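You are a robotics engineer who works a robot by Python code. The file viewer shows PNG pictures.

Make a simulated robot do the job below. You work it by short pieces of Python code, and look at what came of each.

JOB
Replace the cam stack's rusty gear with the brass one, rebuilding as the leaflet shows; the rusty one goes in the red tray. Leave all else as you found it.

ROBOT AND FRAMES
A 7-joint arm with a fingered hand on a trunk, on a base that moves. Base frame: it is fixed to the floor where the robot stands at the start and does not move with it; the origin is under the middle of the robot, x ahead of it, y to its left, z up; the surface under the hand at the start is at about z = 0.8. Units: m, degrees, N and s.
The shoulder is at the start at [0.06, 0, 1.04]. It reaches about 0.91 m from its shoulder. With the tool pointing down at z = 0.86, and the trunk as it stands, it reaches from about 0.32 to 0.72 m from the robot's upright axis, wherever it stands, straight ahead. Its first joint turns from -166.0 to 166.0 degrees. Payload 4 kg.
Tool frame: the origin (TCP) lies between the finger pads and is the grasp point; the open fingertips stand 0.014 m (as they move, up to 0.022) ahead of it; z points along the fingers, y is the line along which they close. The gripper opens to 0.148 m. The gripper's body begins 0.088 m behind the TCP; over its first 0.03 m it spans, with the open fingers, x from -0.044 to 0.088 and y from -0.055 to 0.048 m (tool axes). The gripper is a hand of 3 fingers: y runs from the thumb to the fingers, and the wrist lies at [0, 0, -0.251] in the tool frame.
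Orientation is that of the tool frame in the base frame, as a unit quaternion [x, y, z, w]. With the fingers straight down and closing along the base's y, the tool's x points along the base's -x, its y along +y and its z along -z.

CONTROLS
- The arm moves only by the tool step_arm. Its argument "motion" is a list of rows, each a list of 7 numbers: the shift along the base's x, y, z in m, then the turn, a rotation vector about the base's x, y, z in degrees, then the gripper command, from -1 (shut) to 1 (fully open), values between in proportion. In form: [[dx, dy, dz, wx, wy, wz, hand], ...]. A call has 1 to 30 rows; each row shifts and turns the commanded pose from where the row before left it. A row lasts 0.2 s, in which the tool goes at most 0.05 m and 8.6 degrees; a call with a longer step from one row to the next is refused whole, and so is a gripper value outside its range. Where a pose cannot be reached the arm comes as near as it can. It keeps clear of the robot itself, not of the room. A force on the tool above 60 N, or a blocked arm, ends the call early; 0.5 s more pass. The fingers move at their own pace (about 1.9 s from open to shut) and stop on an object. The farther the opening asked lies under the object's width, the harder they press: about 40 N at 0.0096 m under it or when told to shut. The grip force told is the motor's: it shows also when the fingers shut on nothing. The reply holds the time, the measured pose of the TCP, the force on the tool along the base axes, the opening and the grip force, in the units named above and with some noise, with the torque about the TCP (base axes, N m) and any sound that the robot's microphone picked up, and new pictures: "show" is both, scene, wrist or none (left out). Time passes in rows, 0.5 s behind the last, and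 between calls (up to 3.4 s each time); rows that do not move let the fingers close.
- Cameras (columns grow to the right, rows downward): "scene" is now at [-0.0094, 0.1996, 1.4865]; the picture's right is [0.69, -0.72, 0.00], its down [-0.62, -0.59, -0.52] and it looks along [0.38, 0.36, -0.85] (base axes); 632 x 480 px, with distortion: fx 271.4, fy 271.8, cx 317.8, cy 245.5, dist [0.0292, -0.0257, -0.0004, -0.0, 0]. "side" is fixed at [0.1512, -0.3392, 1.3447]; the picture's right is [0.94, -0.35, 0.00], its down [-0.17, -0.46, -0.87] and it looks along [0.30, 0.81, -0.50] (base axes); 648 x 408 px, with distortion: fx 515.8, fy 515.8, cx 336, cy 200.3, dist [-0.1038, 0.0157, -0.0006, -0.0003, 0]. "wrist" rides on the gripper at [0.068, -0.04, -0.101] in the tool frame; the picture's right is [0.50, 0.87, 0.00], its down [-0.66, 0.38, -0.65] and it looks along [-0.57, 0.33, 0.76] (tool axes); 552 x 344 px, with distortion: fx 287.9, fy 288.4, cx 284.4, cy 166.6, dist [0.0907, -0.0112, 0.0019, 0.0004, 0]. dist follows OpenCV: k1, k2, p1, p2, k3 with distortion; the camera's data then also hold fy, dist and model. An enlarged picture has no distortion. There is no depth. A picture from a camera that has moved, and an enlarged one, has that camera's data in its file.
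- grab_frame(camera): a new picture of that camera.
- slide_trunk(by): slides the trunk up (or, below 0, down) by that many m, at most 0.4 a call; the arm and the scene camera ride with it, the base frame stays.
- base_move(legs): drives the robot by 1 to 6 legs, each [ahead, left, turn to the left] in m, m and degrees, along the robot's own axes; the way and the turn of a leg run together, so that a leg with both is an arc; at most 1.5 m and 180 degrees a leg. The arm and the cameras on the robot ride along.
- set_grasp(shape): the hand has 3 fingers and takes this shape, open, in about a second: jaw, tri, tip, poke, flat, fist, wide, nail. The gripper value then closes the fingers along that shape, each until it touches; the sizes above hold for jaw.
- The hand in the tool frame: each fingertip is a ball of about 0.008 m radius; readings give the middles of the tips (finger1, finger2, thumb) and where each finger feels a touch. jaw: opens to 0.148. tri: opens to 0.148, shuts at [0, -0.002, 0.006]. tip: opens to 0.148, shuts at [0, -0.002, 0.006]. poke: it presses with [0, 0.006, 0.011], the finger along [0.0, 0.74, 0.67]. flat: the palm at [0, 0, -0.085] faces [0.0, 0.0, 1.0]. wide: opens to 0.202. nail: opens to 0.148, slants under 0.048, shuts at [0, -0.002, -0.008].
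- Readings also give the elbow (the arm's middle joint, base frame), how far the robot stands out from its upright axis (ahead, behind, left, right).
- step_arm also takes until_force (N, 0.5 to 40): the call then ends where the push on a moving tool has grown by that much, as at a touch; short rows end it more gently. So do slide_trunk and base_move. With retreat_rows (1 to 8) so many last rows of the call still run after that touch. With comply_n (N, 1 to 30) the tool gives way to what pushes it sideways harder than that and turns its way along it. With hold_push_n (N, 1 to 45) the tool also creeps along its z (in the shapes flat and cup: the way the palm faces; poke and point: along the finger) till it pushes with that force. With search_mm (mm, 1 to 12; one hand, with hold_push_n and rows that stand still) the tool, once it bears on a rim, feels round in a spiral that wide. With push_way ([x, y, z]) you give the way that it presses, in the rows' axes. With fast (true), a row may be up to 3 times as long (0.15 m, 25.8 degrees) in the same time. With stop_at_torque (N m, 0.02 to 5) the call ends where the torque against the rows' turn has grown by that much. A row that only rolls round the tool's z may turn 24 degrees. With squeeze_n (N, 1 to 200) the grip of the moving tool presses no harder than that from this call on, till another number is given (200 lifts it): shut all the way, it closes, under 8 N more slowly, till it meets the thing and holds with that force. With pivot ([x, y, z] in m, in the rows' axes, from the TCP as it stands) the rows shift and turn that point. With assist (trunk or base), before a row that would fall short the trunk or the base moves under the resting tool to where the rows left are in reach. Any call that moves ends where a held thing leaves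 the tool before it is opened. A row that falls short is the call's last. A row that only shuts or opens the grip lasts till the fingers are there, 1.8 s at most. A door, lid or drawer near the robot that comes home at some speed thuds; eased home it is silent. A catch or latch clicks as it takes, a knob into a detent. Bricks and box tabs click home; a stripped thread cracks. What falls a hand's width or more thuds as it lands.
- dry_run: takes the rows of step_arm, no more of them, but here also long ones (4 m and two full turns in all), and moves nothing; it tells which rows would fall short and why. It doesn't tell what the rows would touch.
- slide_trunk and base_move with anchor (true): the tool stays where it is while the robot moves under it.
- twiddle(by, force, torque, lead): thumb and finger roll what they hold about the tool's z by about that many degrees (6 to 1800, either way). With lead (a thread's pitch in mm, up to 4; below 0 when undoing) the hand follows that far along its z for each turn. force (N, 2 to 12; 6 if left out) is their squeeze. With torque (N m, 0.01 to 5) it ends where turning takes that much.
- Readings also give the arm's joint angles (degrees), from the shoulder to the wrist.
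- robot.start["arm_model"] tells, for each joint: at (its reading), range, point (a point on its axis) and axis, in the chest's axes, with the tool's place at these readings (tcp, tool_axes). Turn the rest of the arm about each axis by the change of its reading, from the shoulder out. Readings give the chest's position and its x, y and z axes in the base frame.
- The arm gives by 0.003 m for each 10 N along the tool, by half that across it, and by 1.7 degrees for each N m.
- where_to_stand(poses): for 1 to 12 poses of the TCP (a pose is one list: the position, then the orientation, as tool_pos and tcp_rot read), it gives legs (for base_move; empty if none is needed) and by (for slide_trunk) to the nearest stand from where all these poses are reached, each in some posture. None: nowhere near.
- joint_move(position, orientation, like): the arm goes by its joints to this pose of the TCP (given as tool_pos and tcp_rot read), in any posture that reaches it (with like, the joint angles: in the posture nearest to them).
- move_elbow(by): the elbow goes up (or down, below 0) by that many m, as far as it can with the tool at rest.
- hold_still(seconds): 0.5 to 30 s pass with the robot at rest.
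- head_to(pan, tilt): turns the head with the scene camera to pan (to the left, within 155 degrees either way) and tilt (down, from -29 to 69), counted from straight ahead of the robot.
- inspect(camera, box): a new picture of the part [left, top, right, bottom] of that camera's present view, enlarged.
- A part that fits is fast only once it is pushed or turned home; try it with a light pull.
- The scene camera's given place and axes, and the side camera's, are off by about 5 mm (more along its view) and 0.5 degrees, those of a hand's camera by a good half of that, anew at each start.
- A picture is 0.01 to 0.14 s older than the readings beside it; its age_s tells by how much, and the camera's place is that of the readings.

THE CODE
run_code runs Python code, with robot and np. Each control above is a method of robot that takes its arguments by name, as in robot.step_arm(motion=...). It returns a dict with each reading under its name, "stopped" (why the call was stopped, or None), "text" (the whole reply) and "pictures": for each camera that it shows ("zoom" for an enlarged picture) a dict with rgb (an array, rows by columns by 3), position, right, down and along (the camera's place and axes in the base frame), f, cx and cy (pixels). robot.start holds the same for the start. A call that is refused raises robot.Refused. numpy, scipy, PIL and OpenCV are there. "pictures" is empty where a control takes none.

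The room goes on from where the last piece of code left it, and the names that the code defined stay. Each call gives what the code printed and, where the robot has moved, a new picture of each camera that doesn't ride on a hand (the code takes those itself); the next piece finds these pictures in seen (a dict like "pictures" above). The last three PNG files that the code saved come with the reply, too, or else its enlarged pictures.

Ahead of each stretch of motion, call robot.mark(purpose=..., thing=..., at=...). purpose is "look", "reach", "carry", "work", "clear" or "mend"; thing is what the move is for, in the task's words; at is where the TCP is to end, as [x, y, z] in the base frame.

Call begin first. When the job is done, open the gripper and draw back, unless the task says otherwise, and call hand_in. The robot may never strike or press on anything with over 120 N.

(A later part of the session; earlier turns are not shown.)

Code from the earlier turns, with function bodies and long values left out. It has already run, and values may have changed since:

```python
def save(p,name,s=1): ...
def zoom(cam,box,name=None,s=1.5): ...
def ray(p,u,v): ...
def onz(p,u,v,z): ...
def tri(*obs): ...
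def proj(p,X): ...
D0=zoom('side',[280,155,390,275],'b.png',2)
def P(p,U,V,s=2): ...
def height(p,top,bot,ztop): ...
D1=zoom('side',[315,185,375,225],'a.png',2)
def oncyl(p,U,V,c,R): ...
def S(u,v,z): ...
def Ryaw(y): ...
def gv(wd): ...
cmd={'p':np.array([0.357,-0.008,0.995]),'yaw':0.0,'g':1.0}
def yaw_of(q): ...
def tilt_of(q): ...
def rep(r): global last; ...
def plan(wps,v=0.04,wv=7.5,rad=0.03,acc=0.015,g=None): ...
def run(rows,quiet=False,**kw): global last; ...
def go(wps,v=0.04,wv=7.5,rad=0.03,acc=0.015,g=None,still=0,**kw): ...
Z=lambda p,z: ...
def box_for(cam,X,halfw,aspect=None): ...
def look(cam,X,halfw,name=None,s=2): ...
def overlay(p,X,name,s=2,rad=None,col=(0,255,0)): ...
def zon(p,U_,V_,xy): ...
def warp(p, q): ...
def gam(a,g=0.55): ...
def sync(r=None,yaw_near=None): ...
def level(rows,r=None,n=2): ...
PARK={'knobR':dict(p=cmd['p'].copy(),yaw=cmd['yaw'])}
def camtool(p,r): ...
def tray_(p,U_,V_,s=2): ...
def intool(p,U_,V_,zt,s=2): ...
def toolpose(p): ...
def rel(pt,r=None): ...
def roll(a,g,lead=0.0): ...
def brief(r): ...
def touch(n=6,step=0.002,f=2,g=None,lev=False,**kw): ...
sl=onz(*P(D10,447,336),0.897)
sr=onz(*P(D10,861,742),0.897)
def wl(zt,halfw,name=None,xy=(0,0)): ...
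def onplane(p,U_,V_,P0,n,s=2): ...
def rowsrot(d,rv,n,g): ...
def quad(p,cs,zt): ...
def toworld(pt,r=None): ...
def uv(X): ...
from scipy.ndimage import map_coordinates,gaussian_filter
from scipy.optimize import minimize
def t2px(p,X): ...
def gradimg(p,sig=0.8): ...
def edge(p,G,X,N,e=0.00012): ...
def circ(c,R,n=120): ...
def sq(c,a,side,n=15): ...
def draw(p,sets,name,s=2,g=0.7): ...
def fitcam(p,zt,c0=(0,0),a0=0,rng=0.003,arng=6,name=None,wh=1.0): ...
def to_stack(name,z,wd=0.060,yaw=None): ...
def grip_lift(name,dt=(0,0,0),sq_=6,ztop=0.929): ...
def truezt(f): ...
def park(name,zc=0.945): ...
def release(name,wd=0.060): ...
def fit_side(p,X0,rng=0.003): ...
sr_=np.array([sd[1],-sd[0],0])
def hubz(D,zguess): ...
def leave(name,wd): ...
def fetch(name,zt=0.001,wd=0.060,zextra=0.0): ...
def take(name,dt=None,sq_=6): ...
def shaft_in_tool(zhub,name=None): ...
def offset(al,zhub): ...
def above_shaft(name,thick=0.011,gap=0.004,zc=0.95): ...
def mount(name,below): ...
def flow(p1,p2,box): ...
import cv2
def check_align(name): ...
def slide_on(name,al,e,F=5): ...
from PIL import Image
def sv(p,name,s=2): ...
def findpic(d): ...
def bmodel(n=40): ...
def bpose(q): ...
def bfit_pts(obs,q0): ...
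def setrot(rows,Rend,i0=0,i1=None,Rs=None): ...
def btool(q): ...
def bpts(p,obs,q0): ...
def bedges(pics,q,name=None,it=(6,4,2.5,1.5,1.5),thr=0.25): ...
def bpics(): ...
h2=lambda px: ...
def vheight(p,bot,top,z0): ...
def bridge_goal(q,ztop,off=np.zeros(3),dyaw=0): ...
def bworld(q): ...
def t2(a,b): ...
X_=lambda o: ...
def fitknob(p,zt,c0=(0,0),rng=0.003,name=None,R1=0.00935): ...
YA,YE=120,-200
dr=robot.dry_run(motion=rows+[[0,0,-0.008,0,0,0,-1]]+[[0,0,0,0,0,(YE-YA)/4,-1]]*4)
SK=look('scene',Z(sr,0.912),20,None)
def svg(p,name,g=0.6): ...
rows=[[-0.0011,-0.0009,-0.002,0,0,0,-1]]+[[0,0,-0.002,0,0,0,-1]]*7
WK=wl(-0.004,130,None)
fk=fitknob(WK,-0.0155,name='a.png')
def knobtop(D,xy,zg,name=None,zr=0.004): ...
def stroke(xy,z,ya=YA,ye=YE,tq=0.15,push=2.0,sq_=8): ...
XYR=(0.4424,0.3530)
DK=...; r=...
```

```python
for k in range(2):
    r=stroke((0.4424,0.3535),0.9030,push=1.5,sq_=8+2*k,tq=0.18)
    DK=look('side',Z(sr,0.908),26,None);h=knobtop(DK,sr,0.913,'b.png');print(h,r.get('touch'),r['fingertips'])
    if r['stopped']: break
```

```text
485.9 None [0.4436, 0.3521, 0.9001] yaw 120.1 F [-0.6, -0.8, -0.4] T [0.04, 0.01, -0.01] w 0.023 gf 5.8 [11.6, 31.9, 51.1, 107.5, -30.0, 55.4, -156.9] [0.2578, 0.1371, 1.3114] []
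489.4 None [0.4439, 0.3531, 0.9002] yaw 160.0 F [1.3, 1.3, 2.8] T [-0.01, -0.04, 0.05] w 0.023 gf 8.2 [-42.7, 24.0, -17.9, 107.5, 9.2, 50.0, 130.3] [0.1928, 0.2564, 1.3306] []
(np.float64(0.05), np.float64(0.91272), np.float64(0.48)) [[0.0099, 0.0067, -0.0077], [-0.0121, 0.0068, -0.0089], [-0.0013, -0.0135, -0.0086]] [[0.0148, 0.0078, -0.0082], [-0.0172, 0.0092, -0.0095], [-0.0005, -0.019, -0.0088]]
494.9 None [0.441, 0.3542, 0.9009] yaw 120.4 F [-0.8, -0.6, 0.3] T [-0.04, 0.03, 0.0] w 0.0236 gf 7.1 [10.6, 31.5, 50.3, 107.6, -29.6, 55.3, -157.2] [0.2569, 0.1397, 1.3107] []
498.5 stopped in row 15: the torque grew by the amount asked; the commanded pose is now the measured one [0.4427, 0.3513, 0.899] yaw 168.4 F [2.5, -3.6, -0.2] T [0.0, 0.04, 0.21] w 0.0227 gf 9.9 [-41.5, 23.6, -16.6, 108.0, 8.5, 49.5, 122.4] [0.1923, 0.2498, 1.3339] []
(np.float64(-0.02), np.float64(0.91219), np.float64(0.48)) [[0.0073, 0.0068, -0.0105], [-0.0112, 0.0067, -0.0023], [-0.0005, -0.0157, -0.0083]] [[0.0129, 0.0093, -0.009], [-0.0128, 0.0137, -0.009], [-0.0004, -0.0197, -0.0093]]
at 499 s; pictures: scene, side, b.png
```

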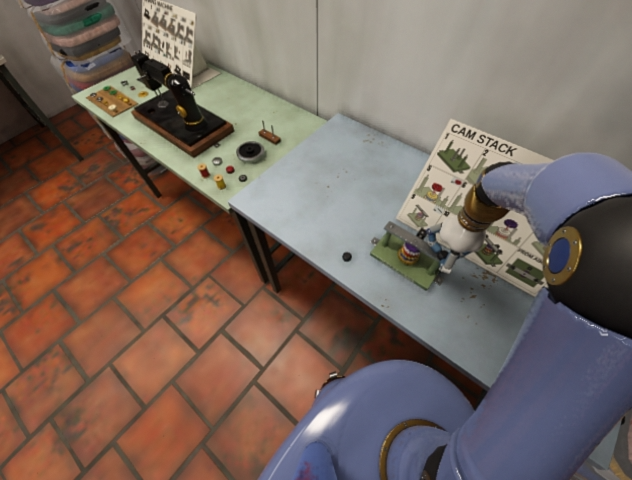

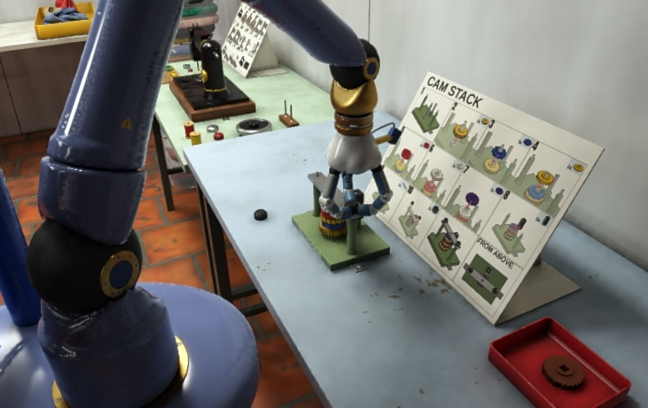

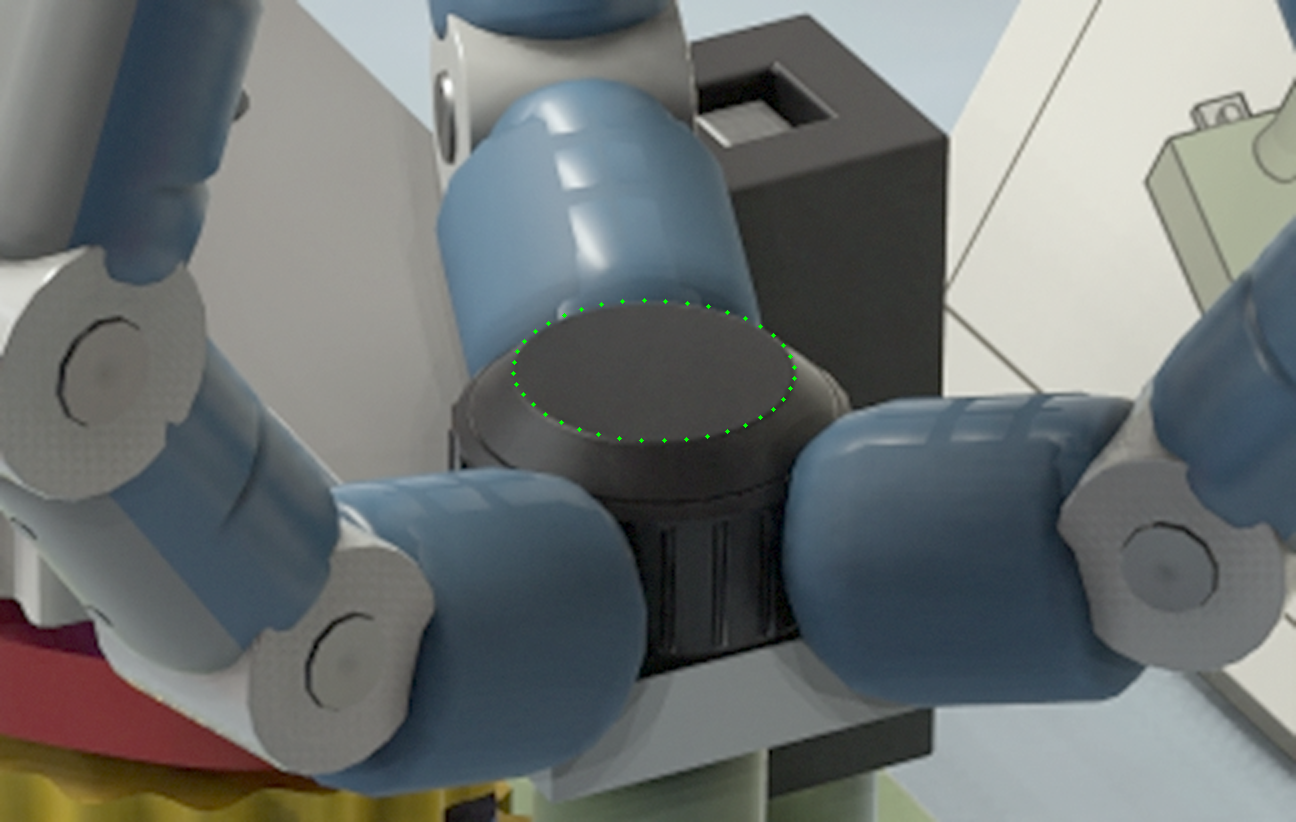

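```python
sync(yaw_near=-190);g=gv(0.033)
back=roll(-60-cmd['yaw'],g);d=np.array([0.0,0.0012,0.0026])
back[0][0:3]=[*map(float,d*0.7)];back[1][0:3]=[*map(float,d*0.3)]
r=run([[0,0,0,0,0,0,g]]+level(back)+[[0,0,0,0,0,0,-1]]*2,squeeze_n=12);sync(yaw_near=-60)
DK0=look('side',Z(sr,0.906),20,None);svg(DK0,'a.png')
r=run([[0,0,0,0,0,-6,-1]]*8,stop_at_torque=0.28);sync(yaw_near=-80)
DK1=look('side',Z(sr,0.906),20,None);svg(DK1,'b.png');print(knobtop(DK0,sr,0.912),knobtop(DK1,sr,0.912))
```

```text
t 503.4 stop None pos [0.4419, 0.3541, 0.9016] cmd [0.4427 0.3525 0.9016] yaw -60.1/-60.0 tilt [0.11 0.2 ]
  F [0.7, 0.0, -0.3] T [0.04, -0.05, -0.01] w 0.0226 gf 12.1 tips [[0.016, 0.0096, -0.0082], [-0.0163, 0.0082, -0.0084], [-0.0004, -0.0192, -0.0089]]
   {'mean force': [0.79, -0.22, -0.16], 'touch': [[0.011, 0.0068, -0.007], [-0.0098, 0.0088, -0.0069], [0.001, -0.0131, -0.0085]], 'joint angles': [-19.5, 22.8, 10.5, 108.0, -5.4, 49.4, 2.8], "joints allow a turn about the tool's z of": [220.0, -220.0]}
t 506.5 stop None pos [0.4415, 0.3538, 0.9019] cmd [0.4419 0.3541 0.9016] yaw -107.8/-108.1 tilt [ 0.39 -0.14]
  F [0.8, -1.2, 0.7] T [-0.03, 0.0, 0.19] w 0.0226 gf 12.2 tips [[0.0151, 0.0103, -0.0095], [-0.0179, 0.0041, -0.0087], [-0.0004, -0.0192, -0.0089]]
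   {'touch': [[0.01, 0.008, -0.0081], [-0.0115, 0.0037, -0.0044], [0.0016, -0.0131, -0.0078]], 'joint angles': [-27.7, 22.5, 0.7, 108.0, -0.7, 49.3, 46.8], "joints allow a turn about the tool's z of": [180.0, -270.0]}
(np.float64(-0.05), np.float64(0.91216), np.float64(0.48)) (np.float64(-0.2), np.float64(0.91217), np.float64(0.48))
at 506 s; pictures: scene, side, a.png, b.png
```

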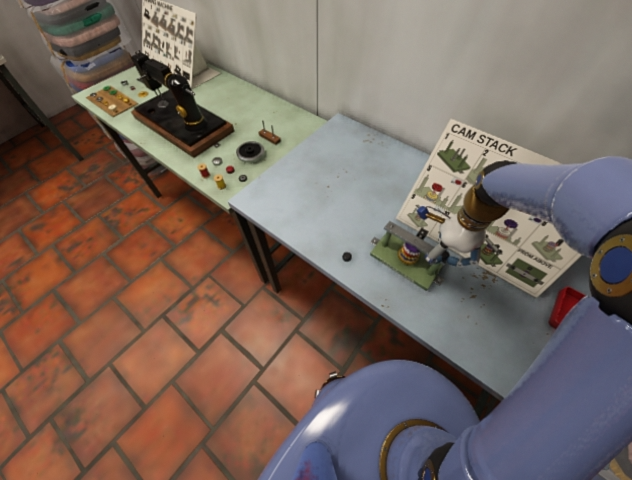

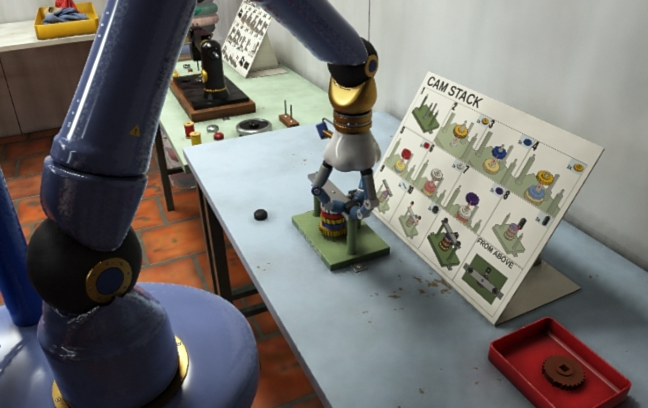

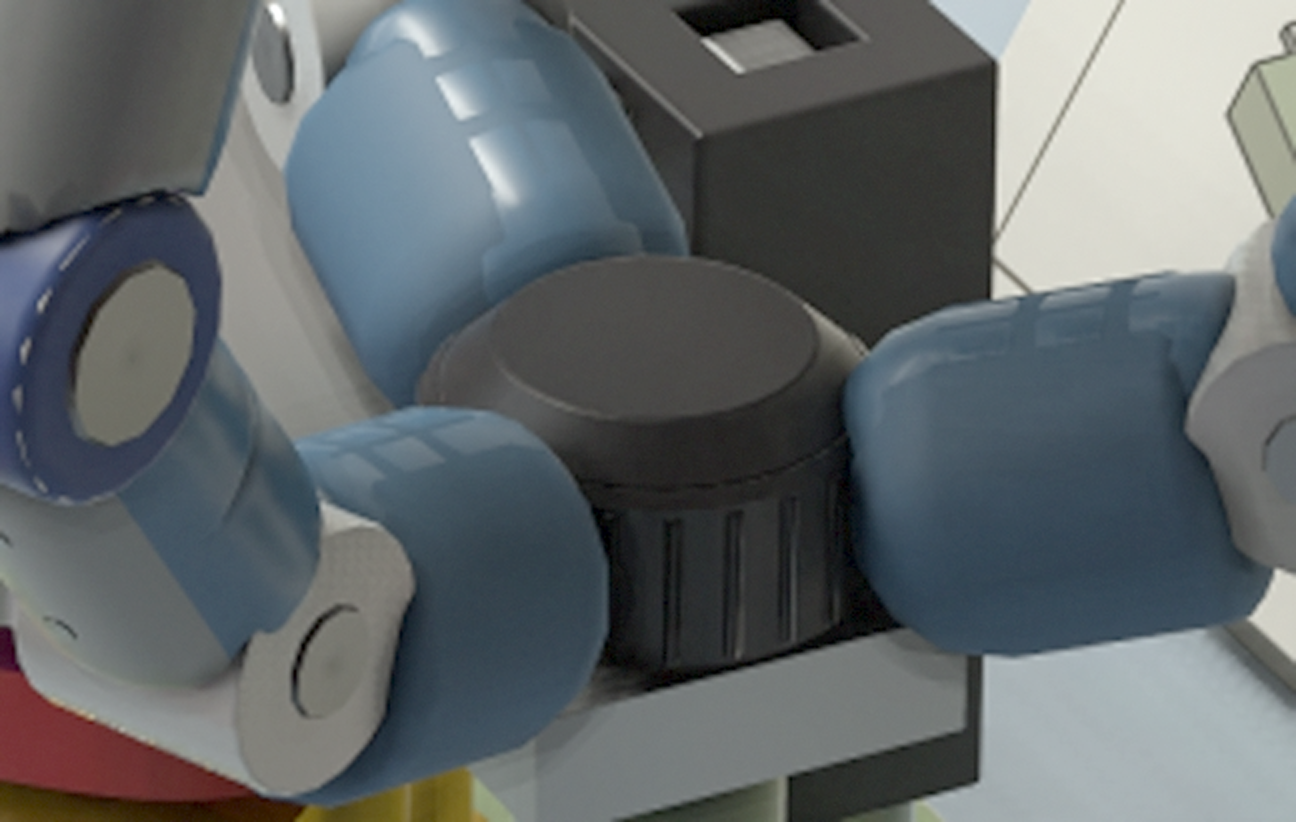

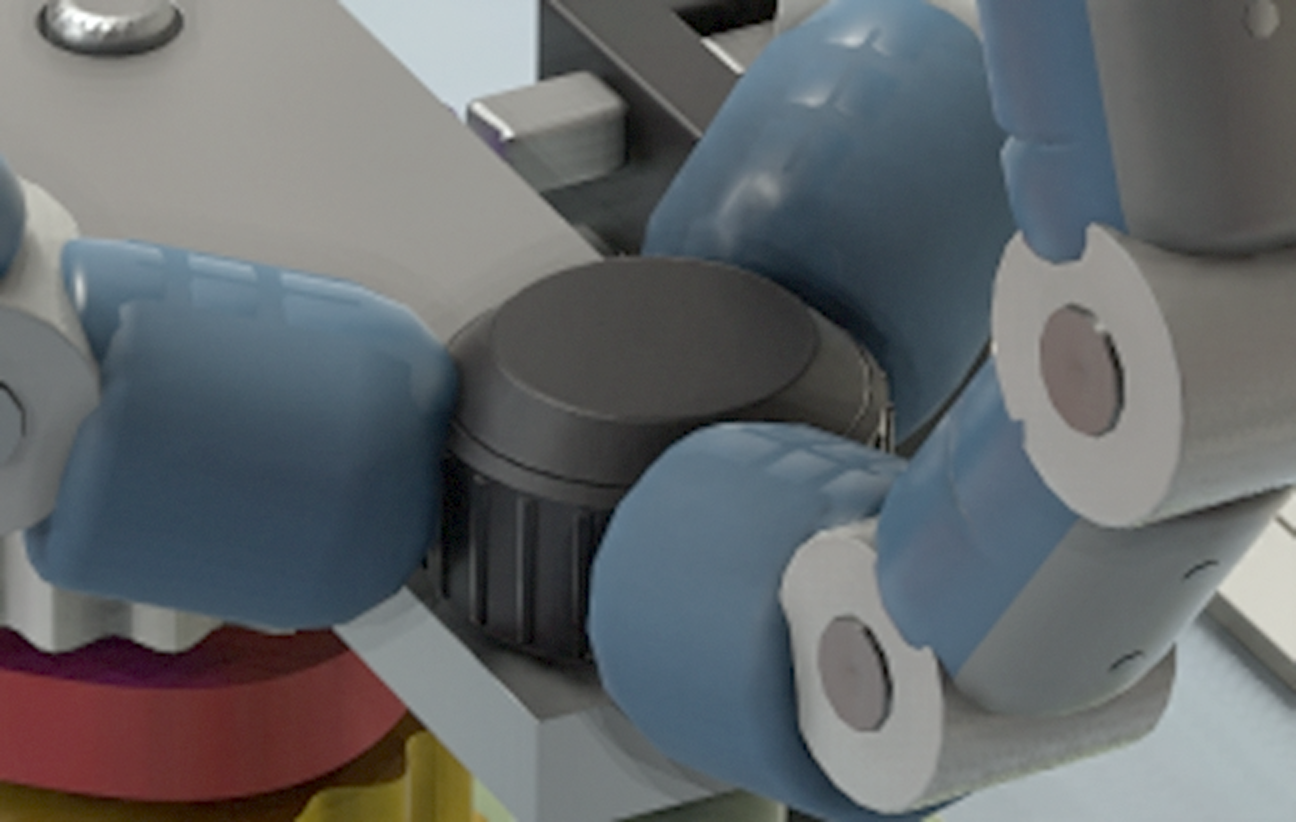

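```python
leave('right knob',0.038)
p0=cmd['p'].copy();tg=Z(PARK['knobL']['p'],0.8035)
robot.mark(purpose='reach',thing='left knob',at=[float(tg[0]),float(tg[1]),0.80])
g0=cmd['g']
rows=plan([(Z(p0,0.94),None,g0),(Z(tg,0.925),None,g0),(tg,None,g0)],v=0.03,rad=0.035,acc=0.009);print(len(rows))
rows=setrot(rows,Ryaw(0),1,len(rows))
r=run(rows);sync(yaw_near=0)
WK=wl(-0.008,110,None);zt=0.8145-r['tool_pos'][2];fk=fitknob(WK,-zt,name='a.png',rng=0.004,R1=0.00955);print(fk,truezt(fk))
DK=look('side',S(0,-0.02,0.89),52,'b.png');print(knobtop(look('side',Z(sr,0.908),26,None),sr,0.912))
```

```text
16
t 511.9 stop None pos [0.3268, 0.5504, 0.8048] cmd [0.3248 0.5497 0.8035] yaw -0.0/0.2 tilt [-0.23 -0.23]
  F [-0.2, -0.6, -0.1] T [-0.03, -0.01, 0.0] w 0.0378 gf 0.0 tips [[0.0232, 0.0134, -0.0074], [-0.0239, 0.0123, -0.0081], [0.0006, -0.0273, -0.0081]]
   {'joint angles': [-38.5, 42.0, 24.1, 99.4, -23.1, 43.9, -15.9], "joints allow a turn about the tool's z of": [250.0, -180.0]}
{'c': array([ 0.001 ,  0.0016, -0.0097]), 'k': np.float64(99.23562823798929), 'score': np.float64(0.32786016581675315)} [ 0.0005  0.0019 -0.009 ]
(np.float64(-0.21), np.float64(0.91225), np.float64(0.47))
at 512 s; pictures: scene, side, a.png, b.png
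```

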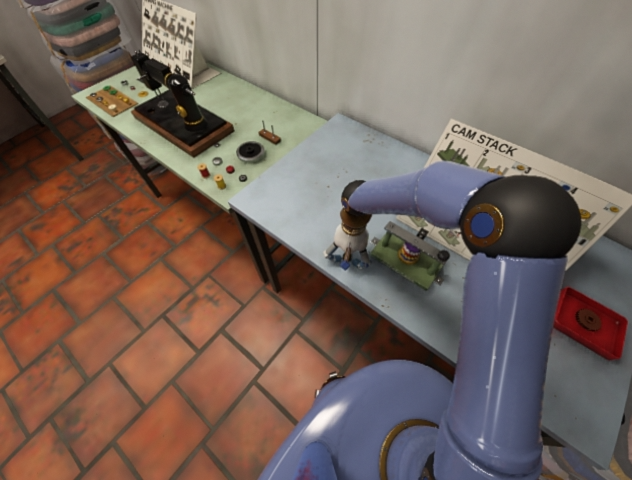

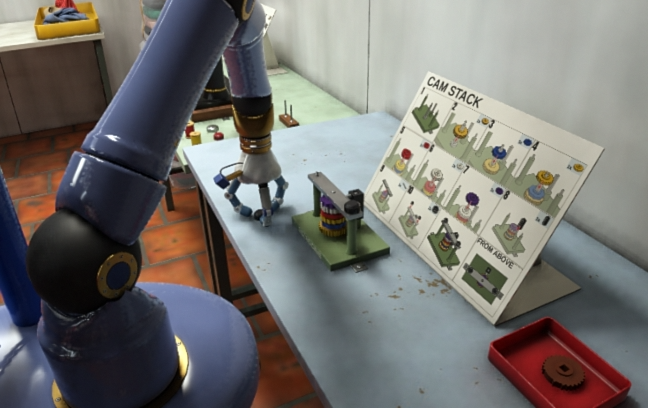

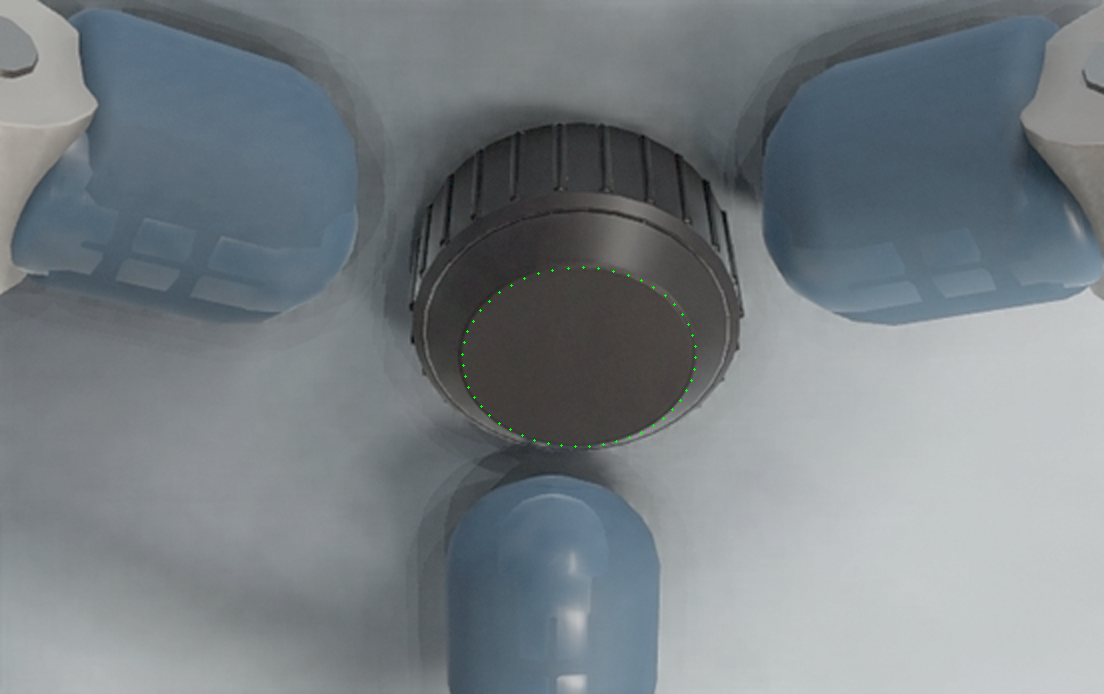

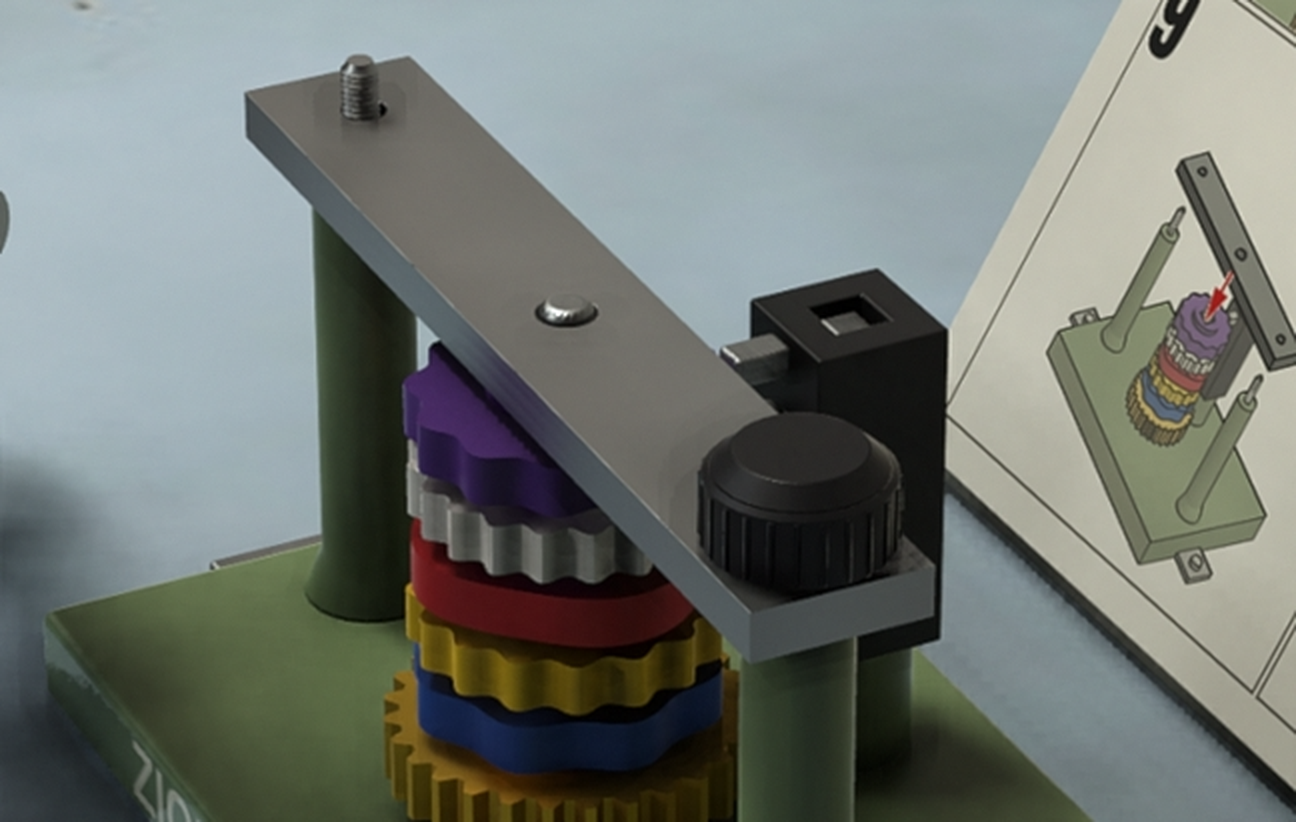

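```python
DL0=look('side',Z(sl,0.905),26,None);SL0=look('scene',Z(sl,0.905),20,None)
g=gv(0.036);d=rel([0.0009,0.0017,0])*[1,1,0]
rows=[[*map(float,d*0.6+[0,0,-0.002]),0,0,0,g],[*map(float,d*0.4+[0,0,-0.002]),0,0,0,g],[0,0,-0.0008,0,0,0,g]]
r=run(level([list(x) for x in rows])+[[0,0,0,0,0,0,-1]]*2,squeeze_n=7)
WK=wl(-0.010,110,None);fk=fitknob(WK,-0.0143,R1=0.00955);print(fk,truezt(fk))
assert r['gripper_force']>4 and all(t is not None for t in r['touch'])
tg=Z(np.array([0.4280,0.4965,0]),0.9128)
robot.mark(purpose='carry',thing='left knob',at=[float(tg[0]),float(tg[1]),0.904])
sync();p0=cmd['p'].copy()
rows=plan([(Z(p0*0.9+tg*0.1,0.925),None),(Z(tg,0.925),None),(tg,None)],v=0.018,rad=0.035,acc=0.008,g=-1);print(len(rows))
rows=setrot(rows,Ryaw(YA),0,len(rows))
dr=robot.dry_run(motion=rows+[[0,0,-0.008,0,0,0,-1]]+[[0,0,0,0,0,(YE-YA)/4,-1]]*4);print(dr['text'])
r=run(rows);sync(yaw_near=YA)
WK=wl(-0.004,130,None);fk=fitknob(WK,-0.0143,name='a.png',R1=0.00955);print(fk,truezt(fk))
DK=look('side',Z(sl,0.912),26,None);SK=look('scene',Z(sl,0.912),20,None)
def pair(a,b,name):
    Image.fromarray(np.vstack([cv2.resize(gam(p['rgb'],0.6),None,fx=2,fy=2,interpolation=cv2.INTER_CUBIC) for p in (a,b)])).save(name)
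svg(DK,'b.png');svg(SK,'c.png')
```

```text
t 513.5 stop None pos [0.3255, 0.5519, 0.8004] cmd [0.3259 0.5521 0.8   ] yaw -0.0/-0.0 tilt [0.11 0.23]
  F [0.3, 0.1, 3.1] T [0.05, 0.01, 0.02] w 0.0232 gf 6.6 tips [[0.0161, 0.0084, -0.0074], [-0.0173, 0.0097, -0.008], [0.0003, -0.0203, -0.0079]]
   {'mean force': [-0.12, -0.2, 3.08], 'touch': [[0.0109, 0.0072, -0.0049], [-0.0118, 0.0076, -0.0056], [-0.0009, -0.0149, -0.006]], 'joint angles': [-39.0, 42.2, 23.7, 99.9, -23.5, 42.7, -15.2], "joints allow a turn about the tool's z of": [250.0, -180.0]}
{'c': array([-0.0014,  0.0005, -0.0143]), 'k': np.float64(99.55274352925147), 'score': np.float64(0.340432469610537)} [-0.0017  0.0007 -0.0139]
15
Traceback (most recent call last):
  File "code131", line 11, in <module>
    rows=setrot(rows,Ryaw(YA),0,len(rows))
  File "code107", line 5, in setrot
    assert np.linalg.norm(rv)*w_.max()<8.5,(rv,n)
           ^^^^^^^^^^^^^^^^^^^^^^^^^^^^^^^
AssertionError: (array([ -0.2586,  -0.1707, 119.9998]), 15)
at 514 s; pictures: scene, side, 756_zoom.png, 758_zoom.png, 761_zoom.png
```

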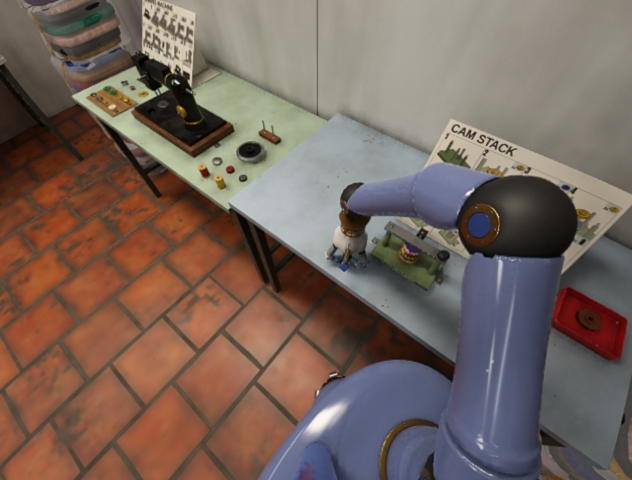

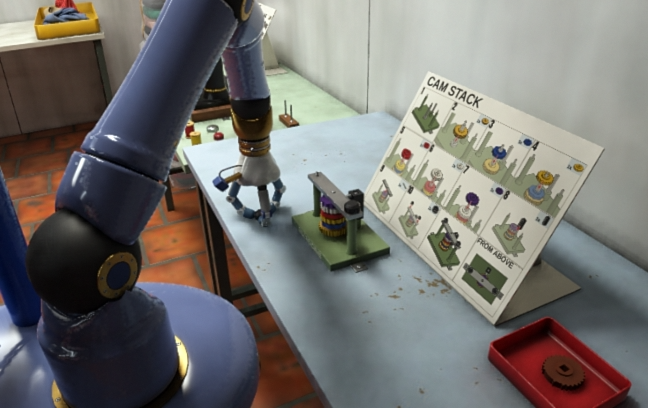

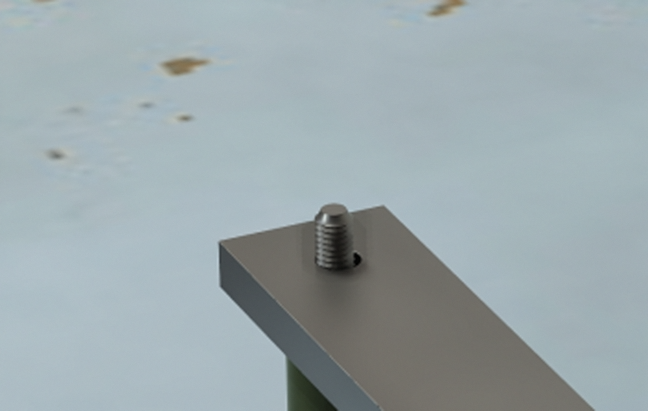

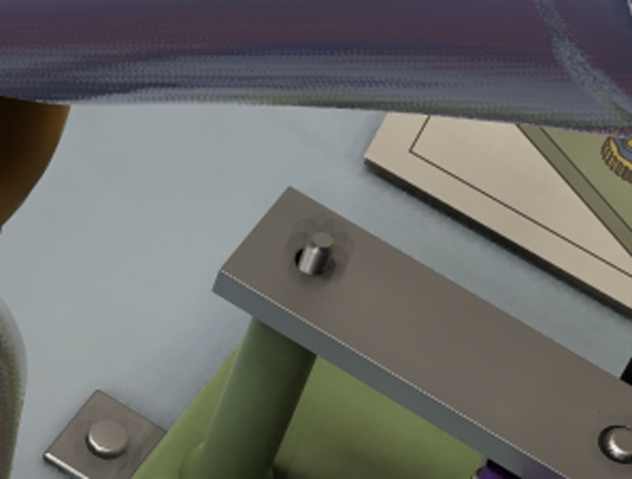

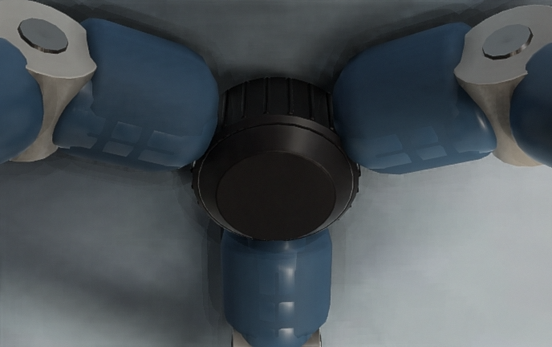

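```python
sync();p0=cmd['p'].copy()
rows=plan([(Z(p0*0.9+tg*0.1,0.925),None),(Z(tg,0.925),None),(tg,None)],v=0.0155,rad=0.035,acc=0.008,g=-1);print(len(rows))
rows=setrot(rows,Ryaw(YA),0,len(rows))
dr=robot.dry_run(motion=rows+[[0,0,-0.008,0,0,0,-1]]+[[0,0,0,0,0,(YE-YA)/4,-1]]*4);print(dr['text'])
r=run(rows);sync(yaw_near=YA)
WK=wl(-0.004,130,None);fk=fitknob(WK,-0.015,name='a.png',R1=0.00955);print(fk,truezt(fk))
DK=look('side',Z(sl,0.912),26,None);SK=look('scene',Z(sl,0.912),20,None)
svg(DK,'b.png');svg(SK,'c.png')
```

```text
17
every row is in reach
fingertips at the last pose, as now bent (base frame): [[0.438, 0.482, 0.911], [0.407, 0.493, 0.911], [0.433, 0.515, 0.911]]
t 517.4 stop None pos [0.4272, 0.4968, 0.9111] cmd [0.428  0.4965 0.9128] yaw 119.6/120.0 tilt [0.37 0.18]
  F [0.5, 0.1, -0.2] T [0.02, 0.01, -0.03] w 0.0231 gf 6.8 tips [[0.015, 0.0087, -0.009], [-0.017, 0.0077, -0.0083], [0.0003, -0.0203, -0.0079]]
   {'touch': [[0.0093, 0.0074, -0.0094], [-0.0116, 0.0053, -0.0087], [-0.0022, -0.0147, -0.009]], 'joint angles': [-7.8, 43.9, 54.7, 89.9, -38.5, 66.1, -138.8], "joints allow a turn about the tool's z of": [360.0, -50.0]}
{'c': array([-0.0021, -0.0009, -0.015 ]), 'k': np.float64(100.06208342663203), 'score': np.float64(0.34786214672163596)} [-0.0021 -0.0009 -0.0151]
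at 517 s; pictures: scene, side, a.png, b.png, c.png
```

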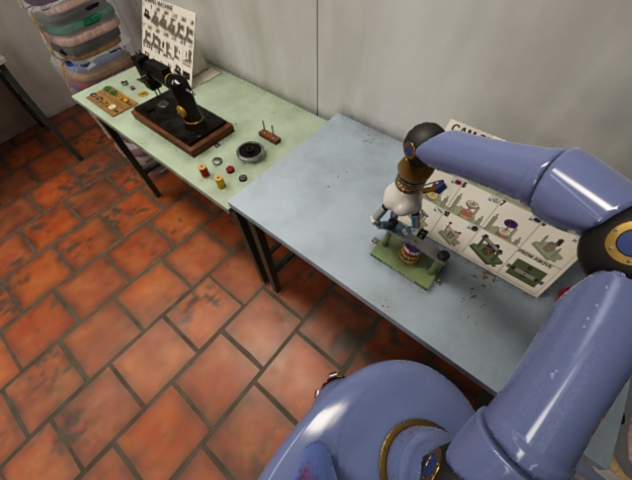

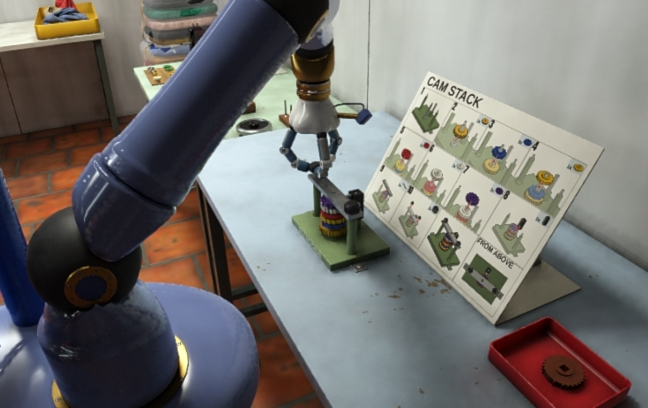

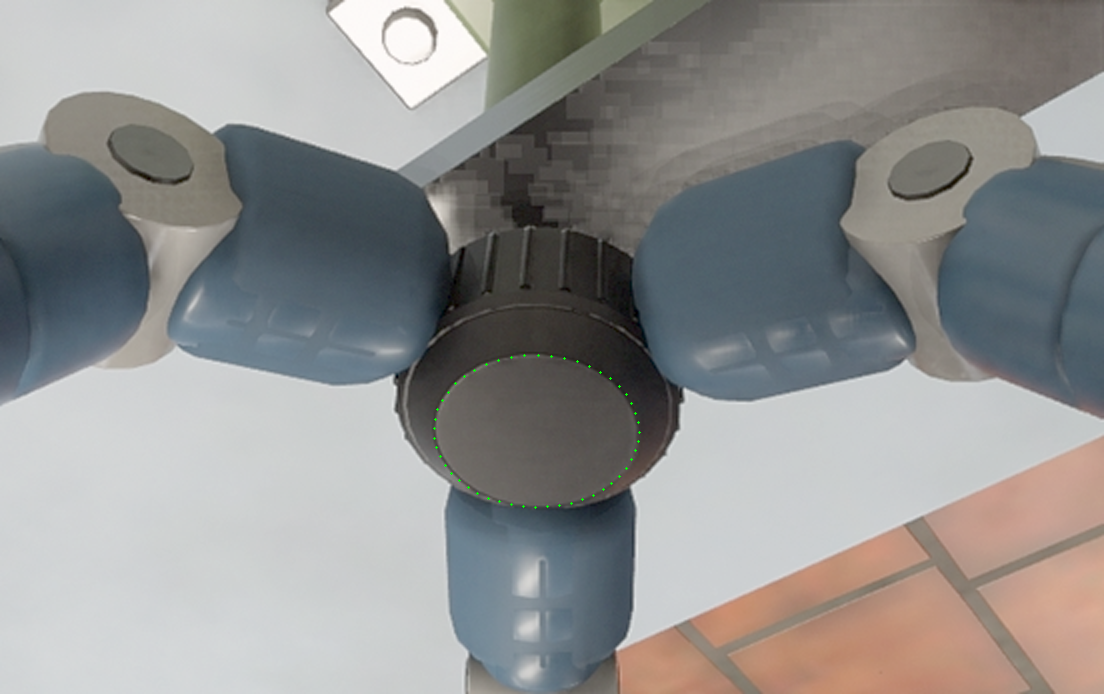

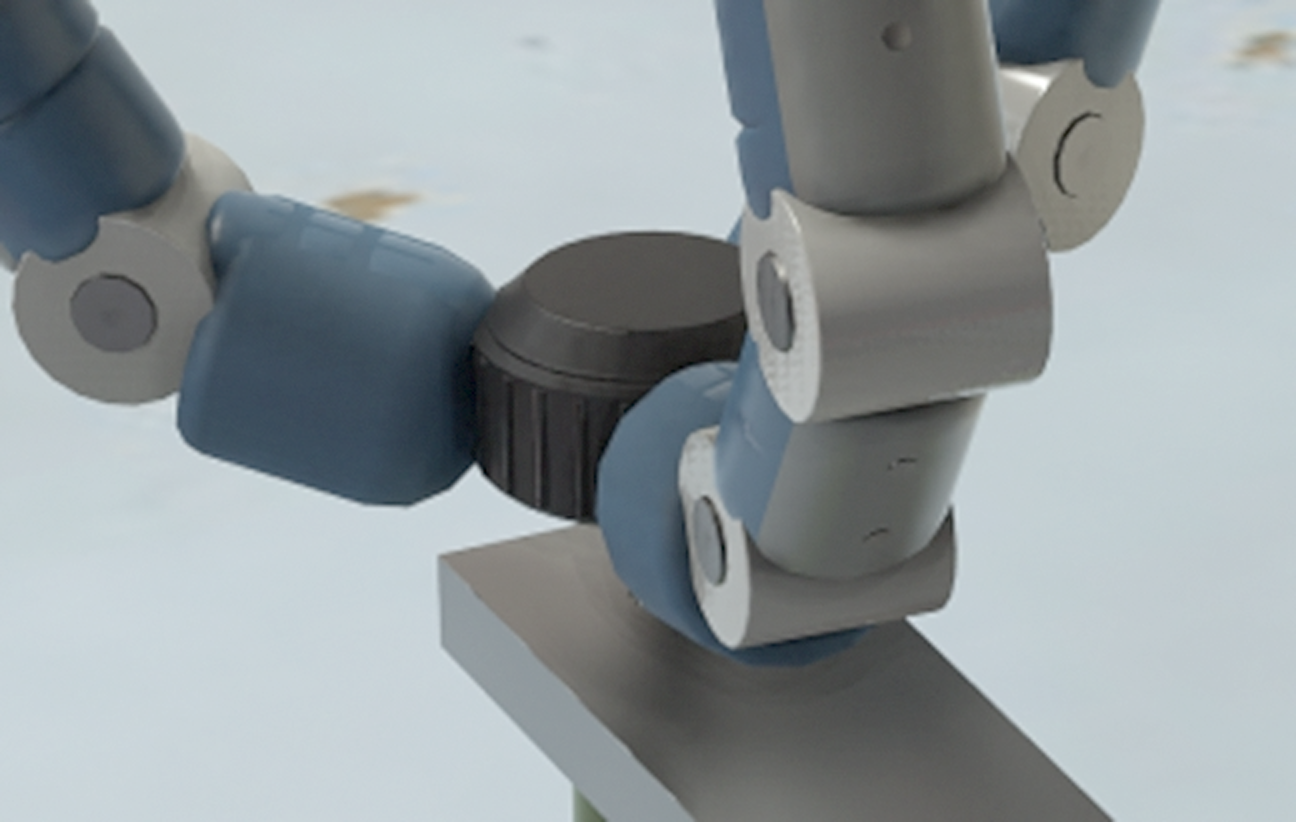

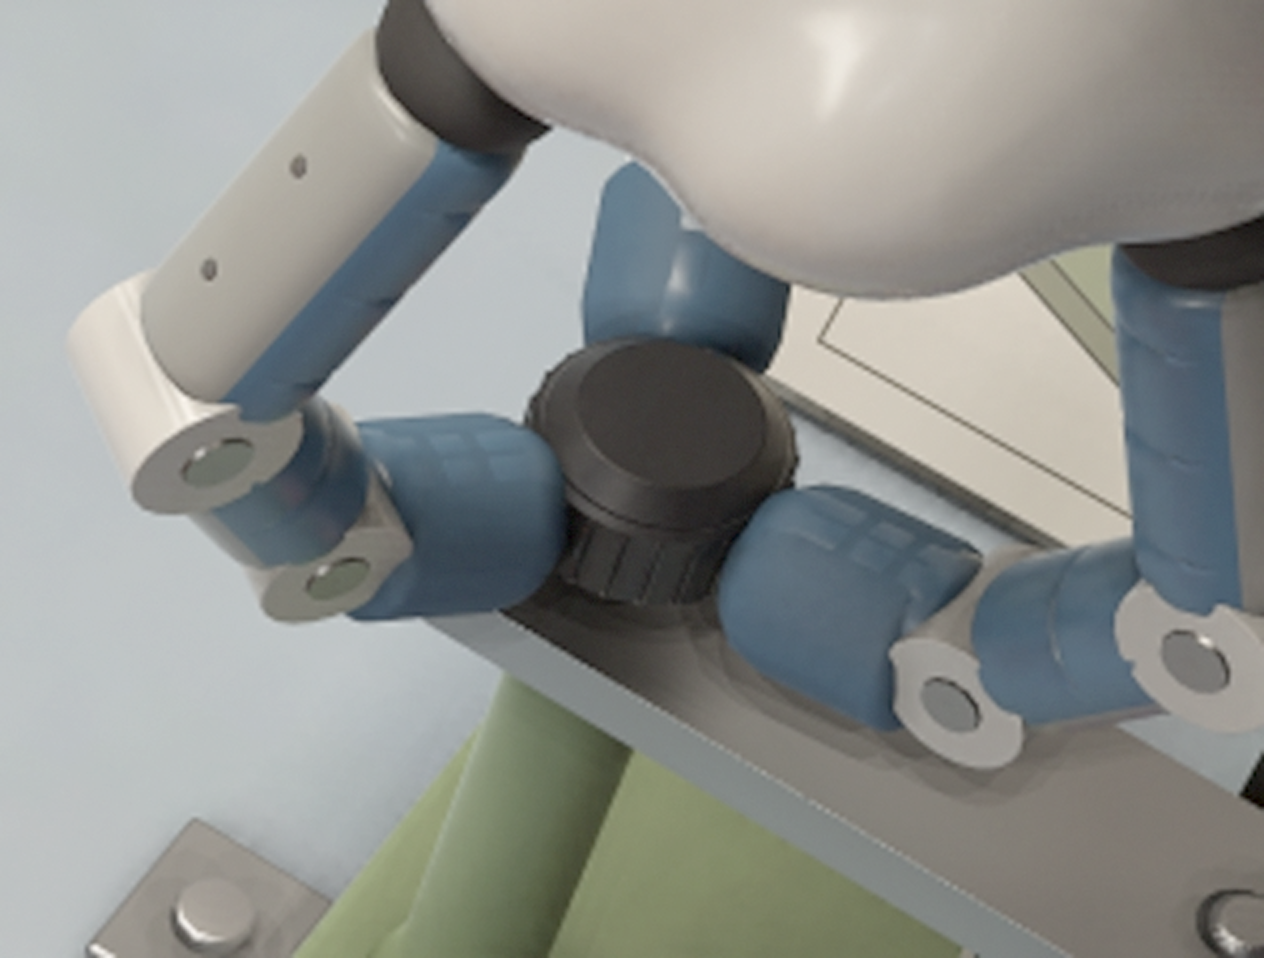

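```python
print(knobtop(DK,sl,0.925,'a.png'))
K=tri(P(DK,644,281),P(SK,672,414));ST=tri(P(DL0,668.5,419),P(SL0,644.5,479));print(K,ST)
print('rivet',onz(*P(SL0,214.5,875),0.802),onz(*P(SK,214,912),0.802))
e=K[0]-ST[0];print('knob - stud',e,'side lateral',e@sr_)
wr=rel([0.5,0.866,0])
for zt in (0.05,0.06,0.07):
    pm=(intool(WK,490,45,zt)+intool(WK,601,30,zt))/2;print(zt,rel(fk['c']-pm)@wr,rel(fk['c']-pm)@np.cross(wr,[0,0,1]))
print('tri along wr',e@wr,wr)
```

```text
(np.float64(-1.66), np.float64(0.92418), np.float64(0.45))
(array([0.4242, 0.4975, 0.924 ]), [0.0006787772945739392, 0.0006787772945739076]) (array([0.4254, 0.4966, 0.9062]), [0.0005194294500543955, 0.0005194294500542895])
rivet [0.4228 0.5261 0.802 ] [0.4229 0.5262 0.802 ]
knob - stud [-0.0012  0.001   0.0179] side lateral -0.0014256752332483518
0.05 -0.0006537495834674007 0.009909653756489327
0.06 -0.0006081832113302494 0.005429358358552853
0.07 -0.0005626168391930985 0.0009490629606163647
tri along wr -0.00034507065317062154 [-0.5062 -0.8624 -0.006 ]
at 517 s; pictures: a.png
```

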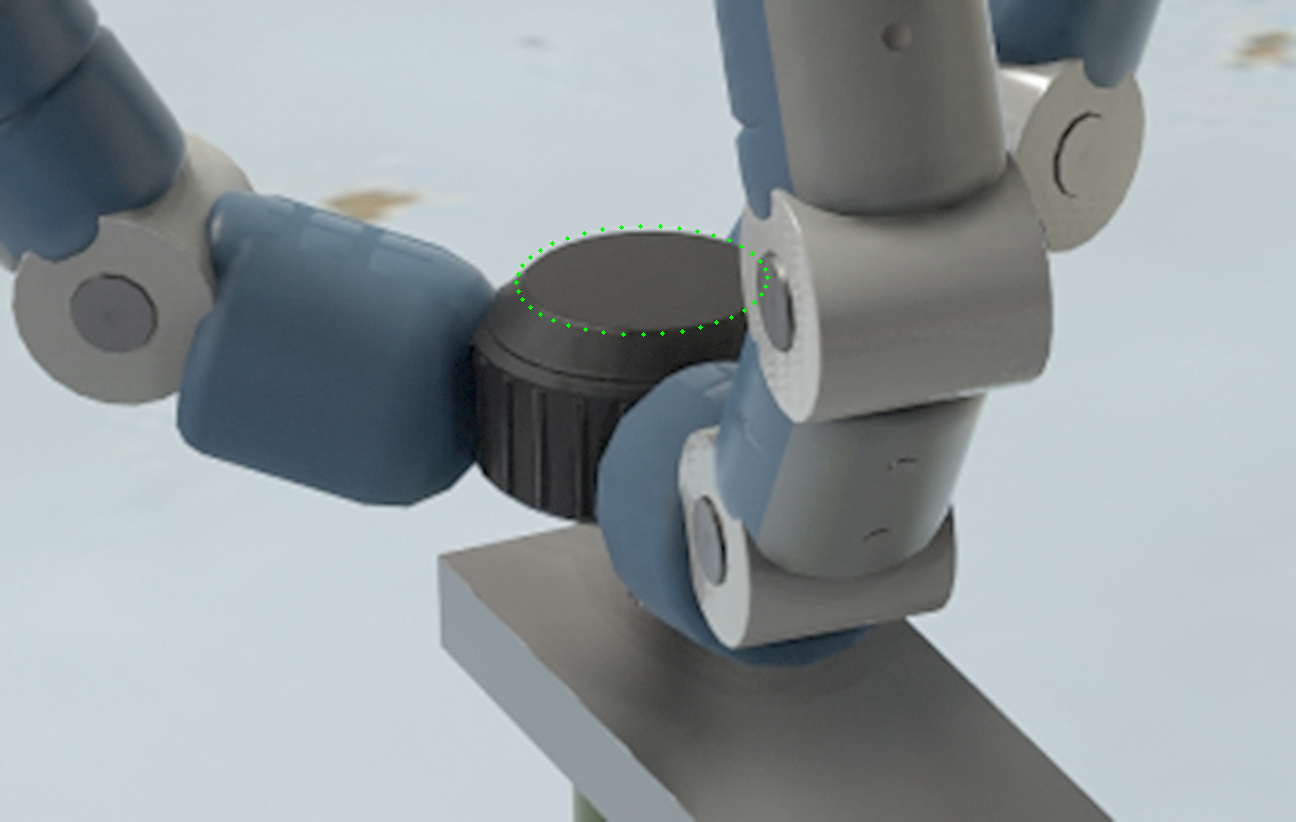

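```python
rows=[[0.00125,-0.0008,-0.0012,0,0,0,-1]]+[[0,0,-0.002,0,0,0,-1]]*6
r=run(level([list(x) for x in rows]),until_force=3);sync(yaw_near=YA)
DK=look('side',Z(sl,0.908),26,None);print(knobtop(DK,sl,0.916,'b.png'))
WK=wl(-0.004,130,None);fk=fitknob(WK,-0.015,name='a.png',R1=0.00955);print(fk,truezt(fk))
print('seated reference, left',knobtop(D0,sl,0.911,None,0.003),' right',knobtop(D0,sr,0.911,None,0.003))
```

```text
t 519.2 stop stopped in row 6: the force on the tool changed by as much as was asked; the commanded pose now lies on the row's line, as far along as the tool got pos [0.4262, 0.4964, 0.9046] cmd [0.4284 0.496  0.8979] yaw 119.7/119.6 tilt [-0.02 -0.26]
  F [0.1, 0.9, 2.2] T [-0.05, -0.01, 0.02] w 0.0238 gf 7.7 tips [[0.0162, 0.0084, -0.0086], [-0.0161, 0.0077, -0.0096], [-0.0003, -0.0195, -0.0098]]
   {'touch': [[0.0089, 0.0053, -0.0091], [-0.0103, 0.0062, -0.0091], [-0.002, -0.0146, -0.0092]], 'joint angles': [-8.2, 44.8, 54.1, 89.9, -38.9, 65.9, -138.9], "joints allow a turn about the tool's z of": [360.0, -50.0], 'stopped in row 6': "the force on the tool changed by as much as was asked; the commanded pose now lies on the row's line, as far along as the tool got"}
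(np.float64(-0.6), np.float64(0.91597), np.float64(0.48))
{'c': array([-0.0023, -0.0005, -0.015 ]), 'k': np.float64(98.17638150919002), 'score': np.float64(0.34413566416514557)} [-0.0036  0.0002 -0.0134]
seated reference, left (np.float64(-0.24), np.float64(0.91271), np.float64(0.39))  right (np.float64(0.15), np.float64(0.91259), np.float64(0.4))
at 519 s; pictures: scene, side, b.png, a.png
```

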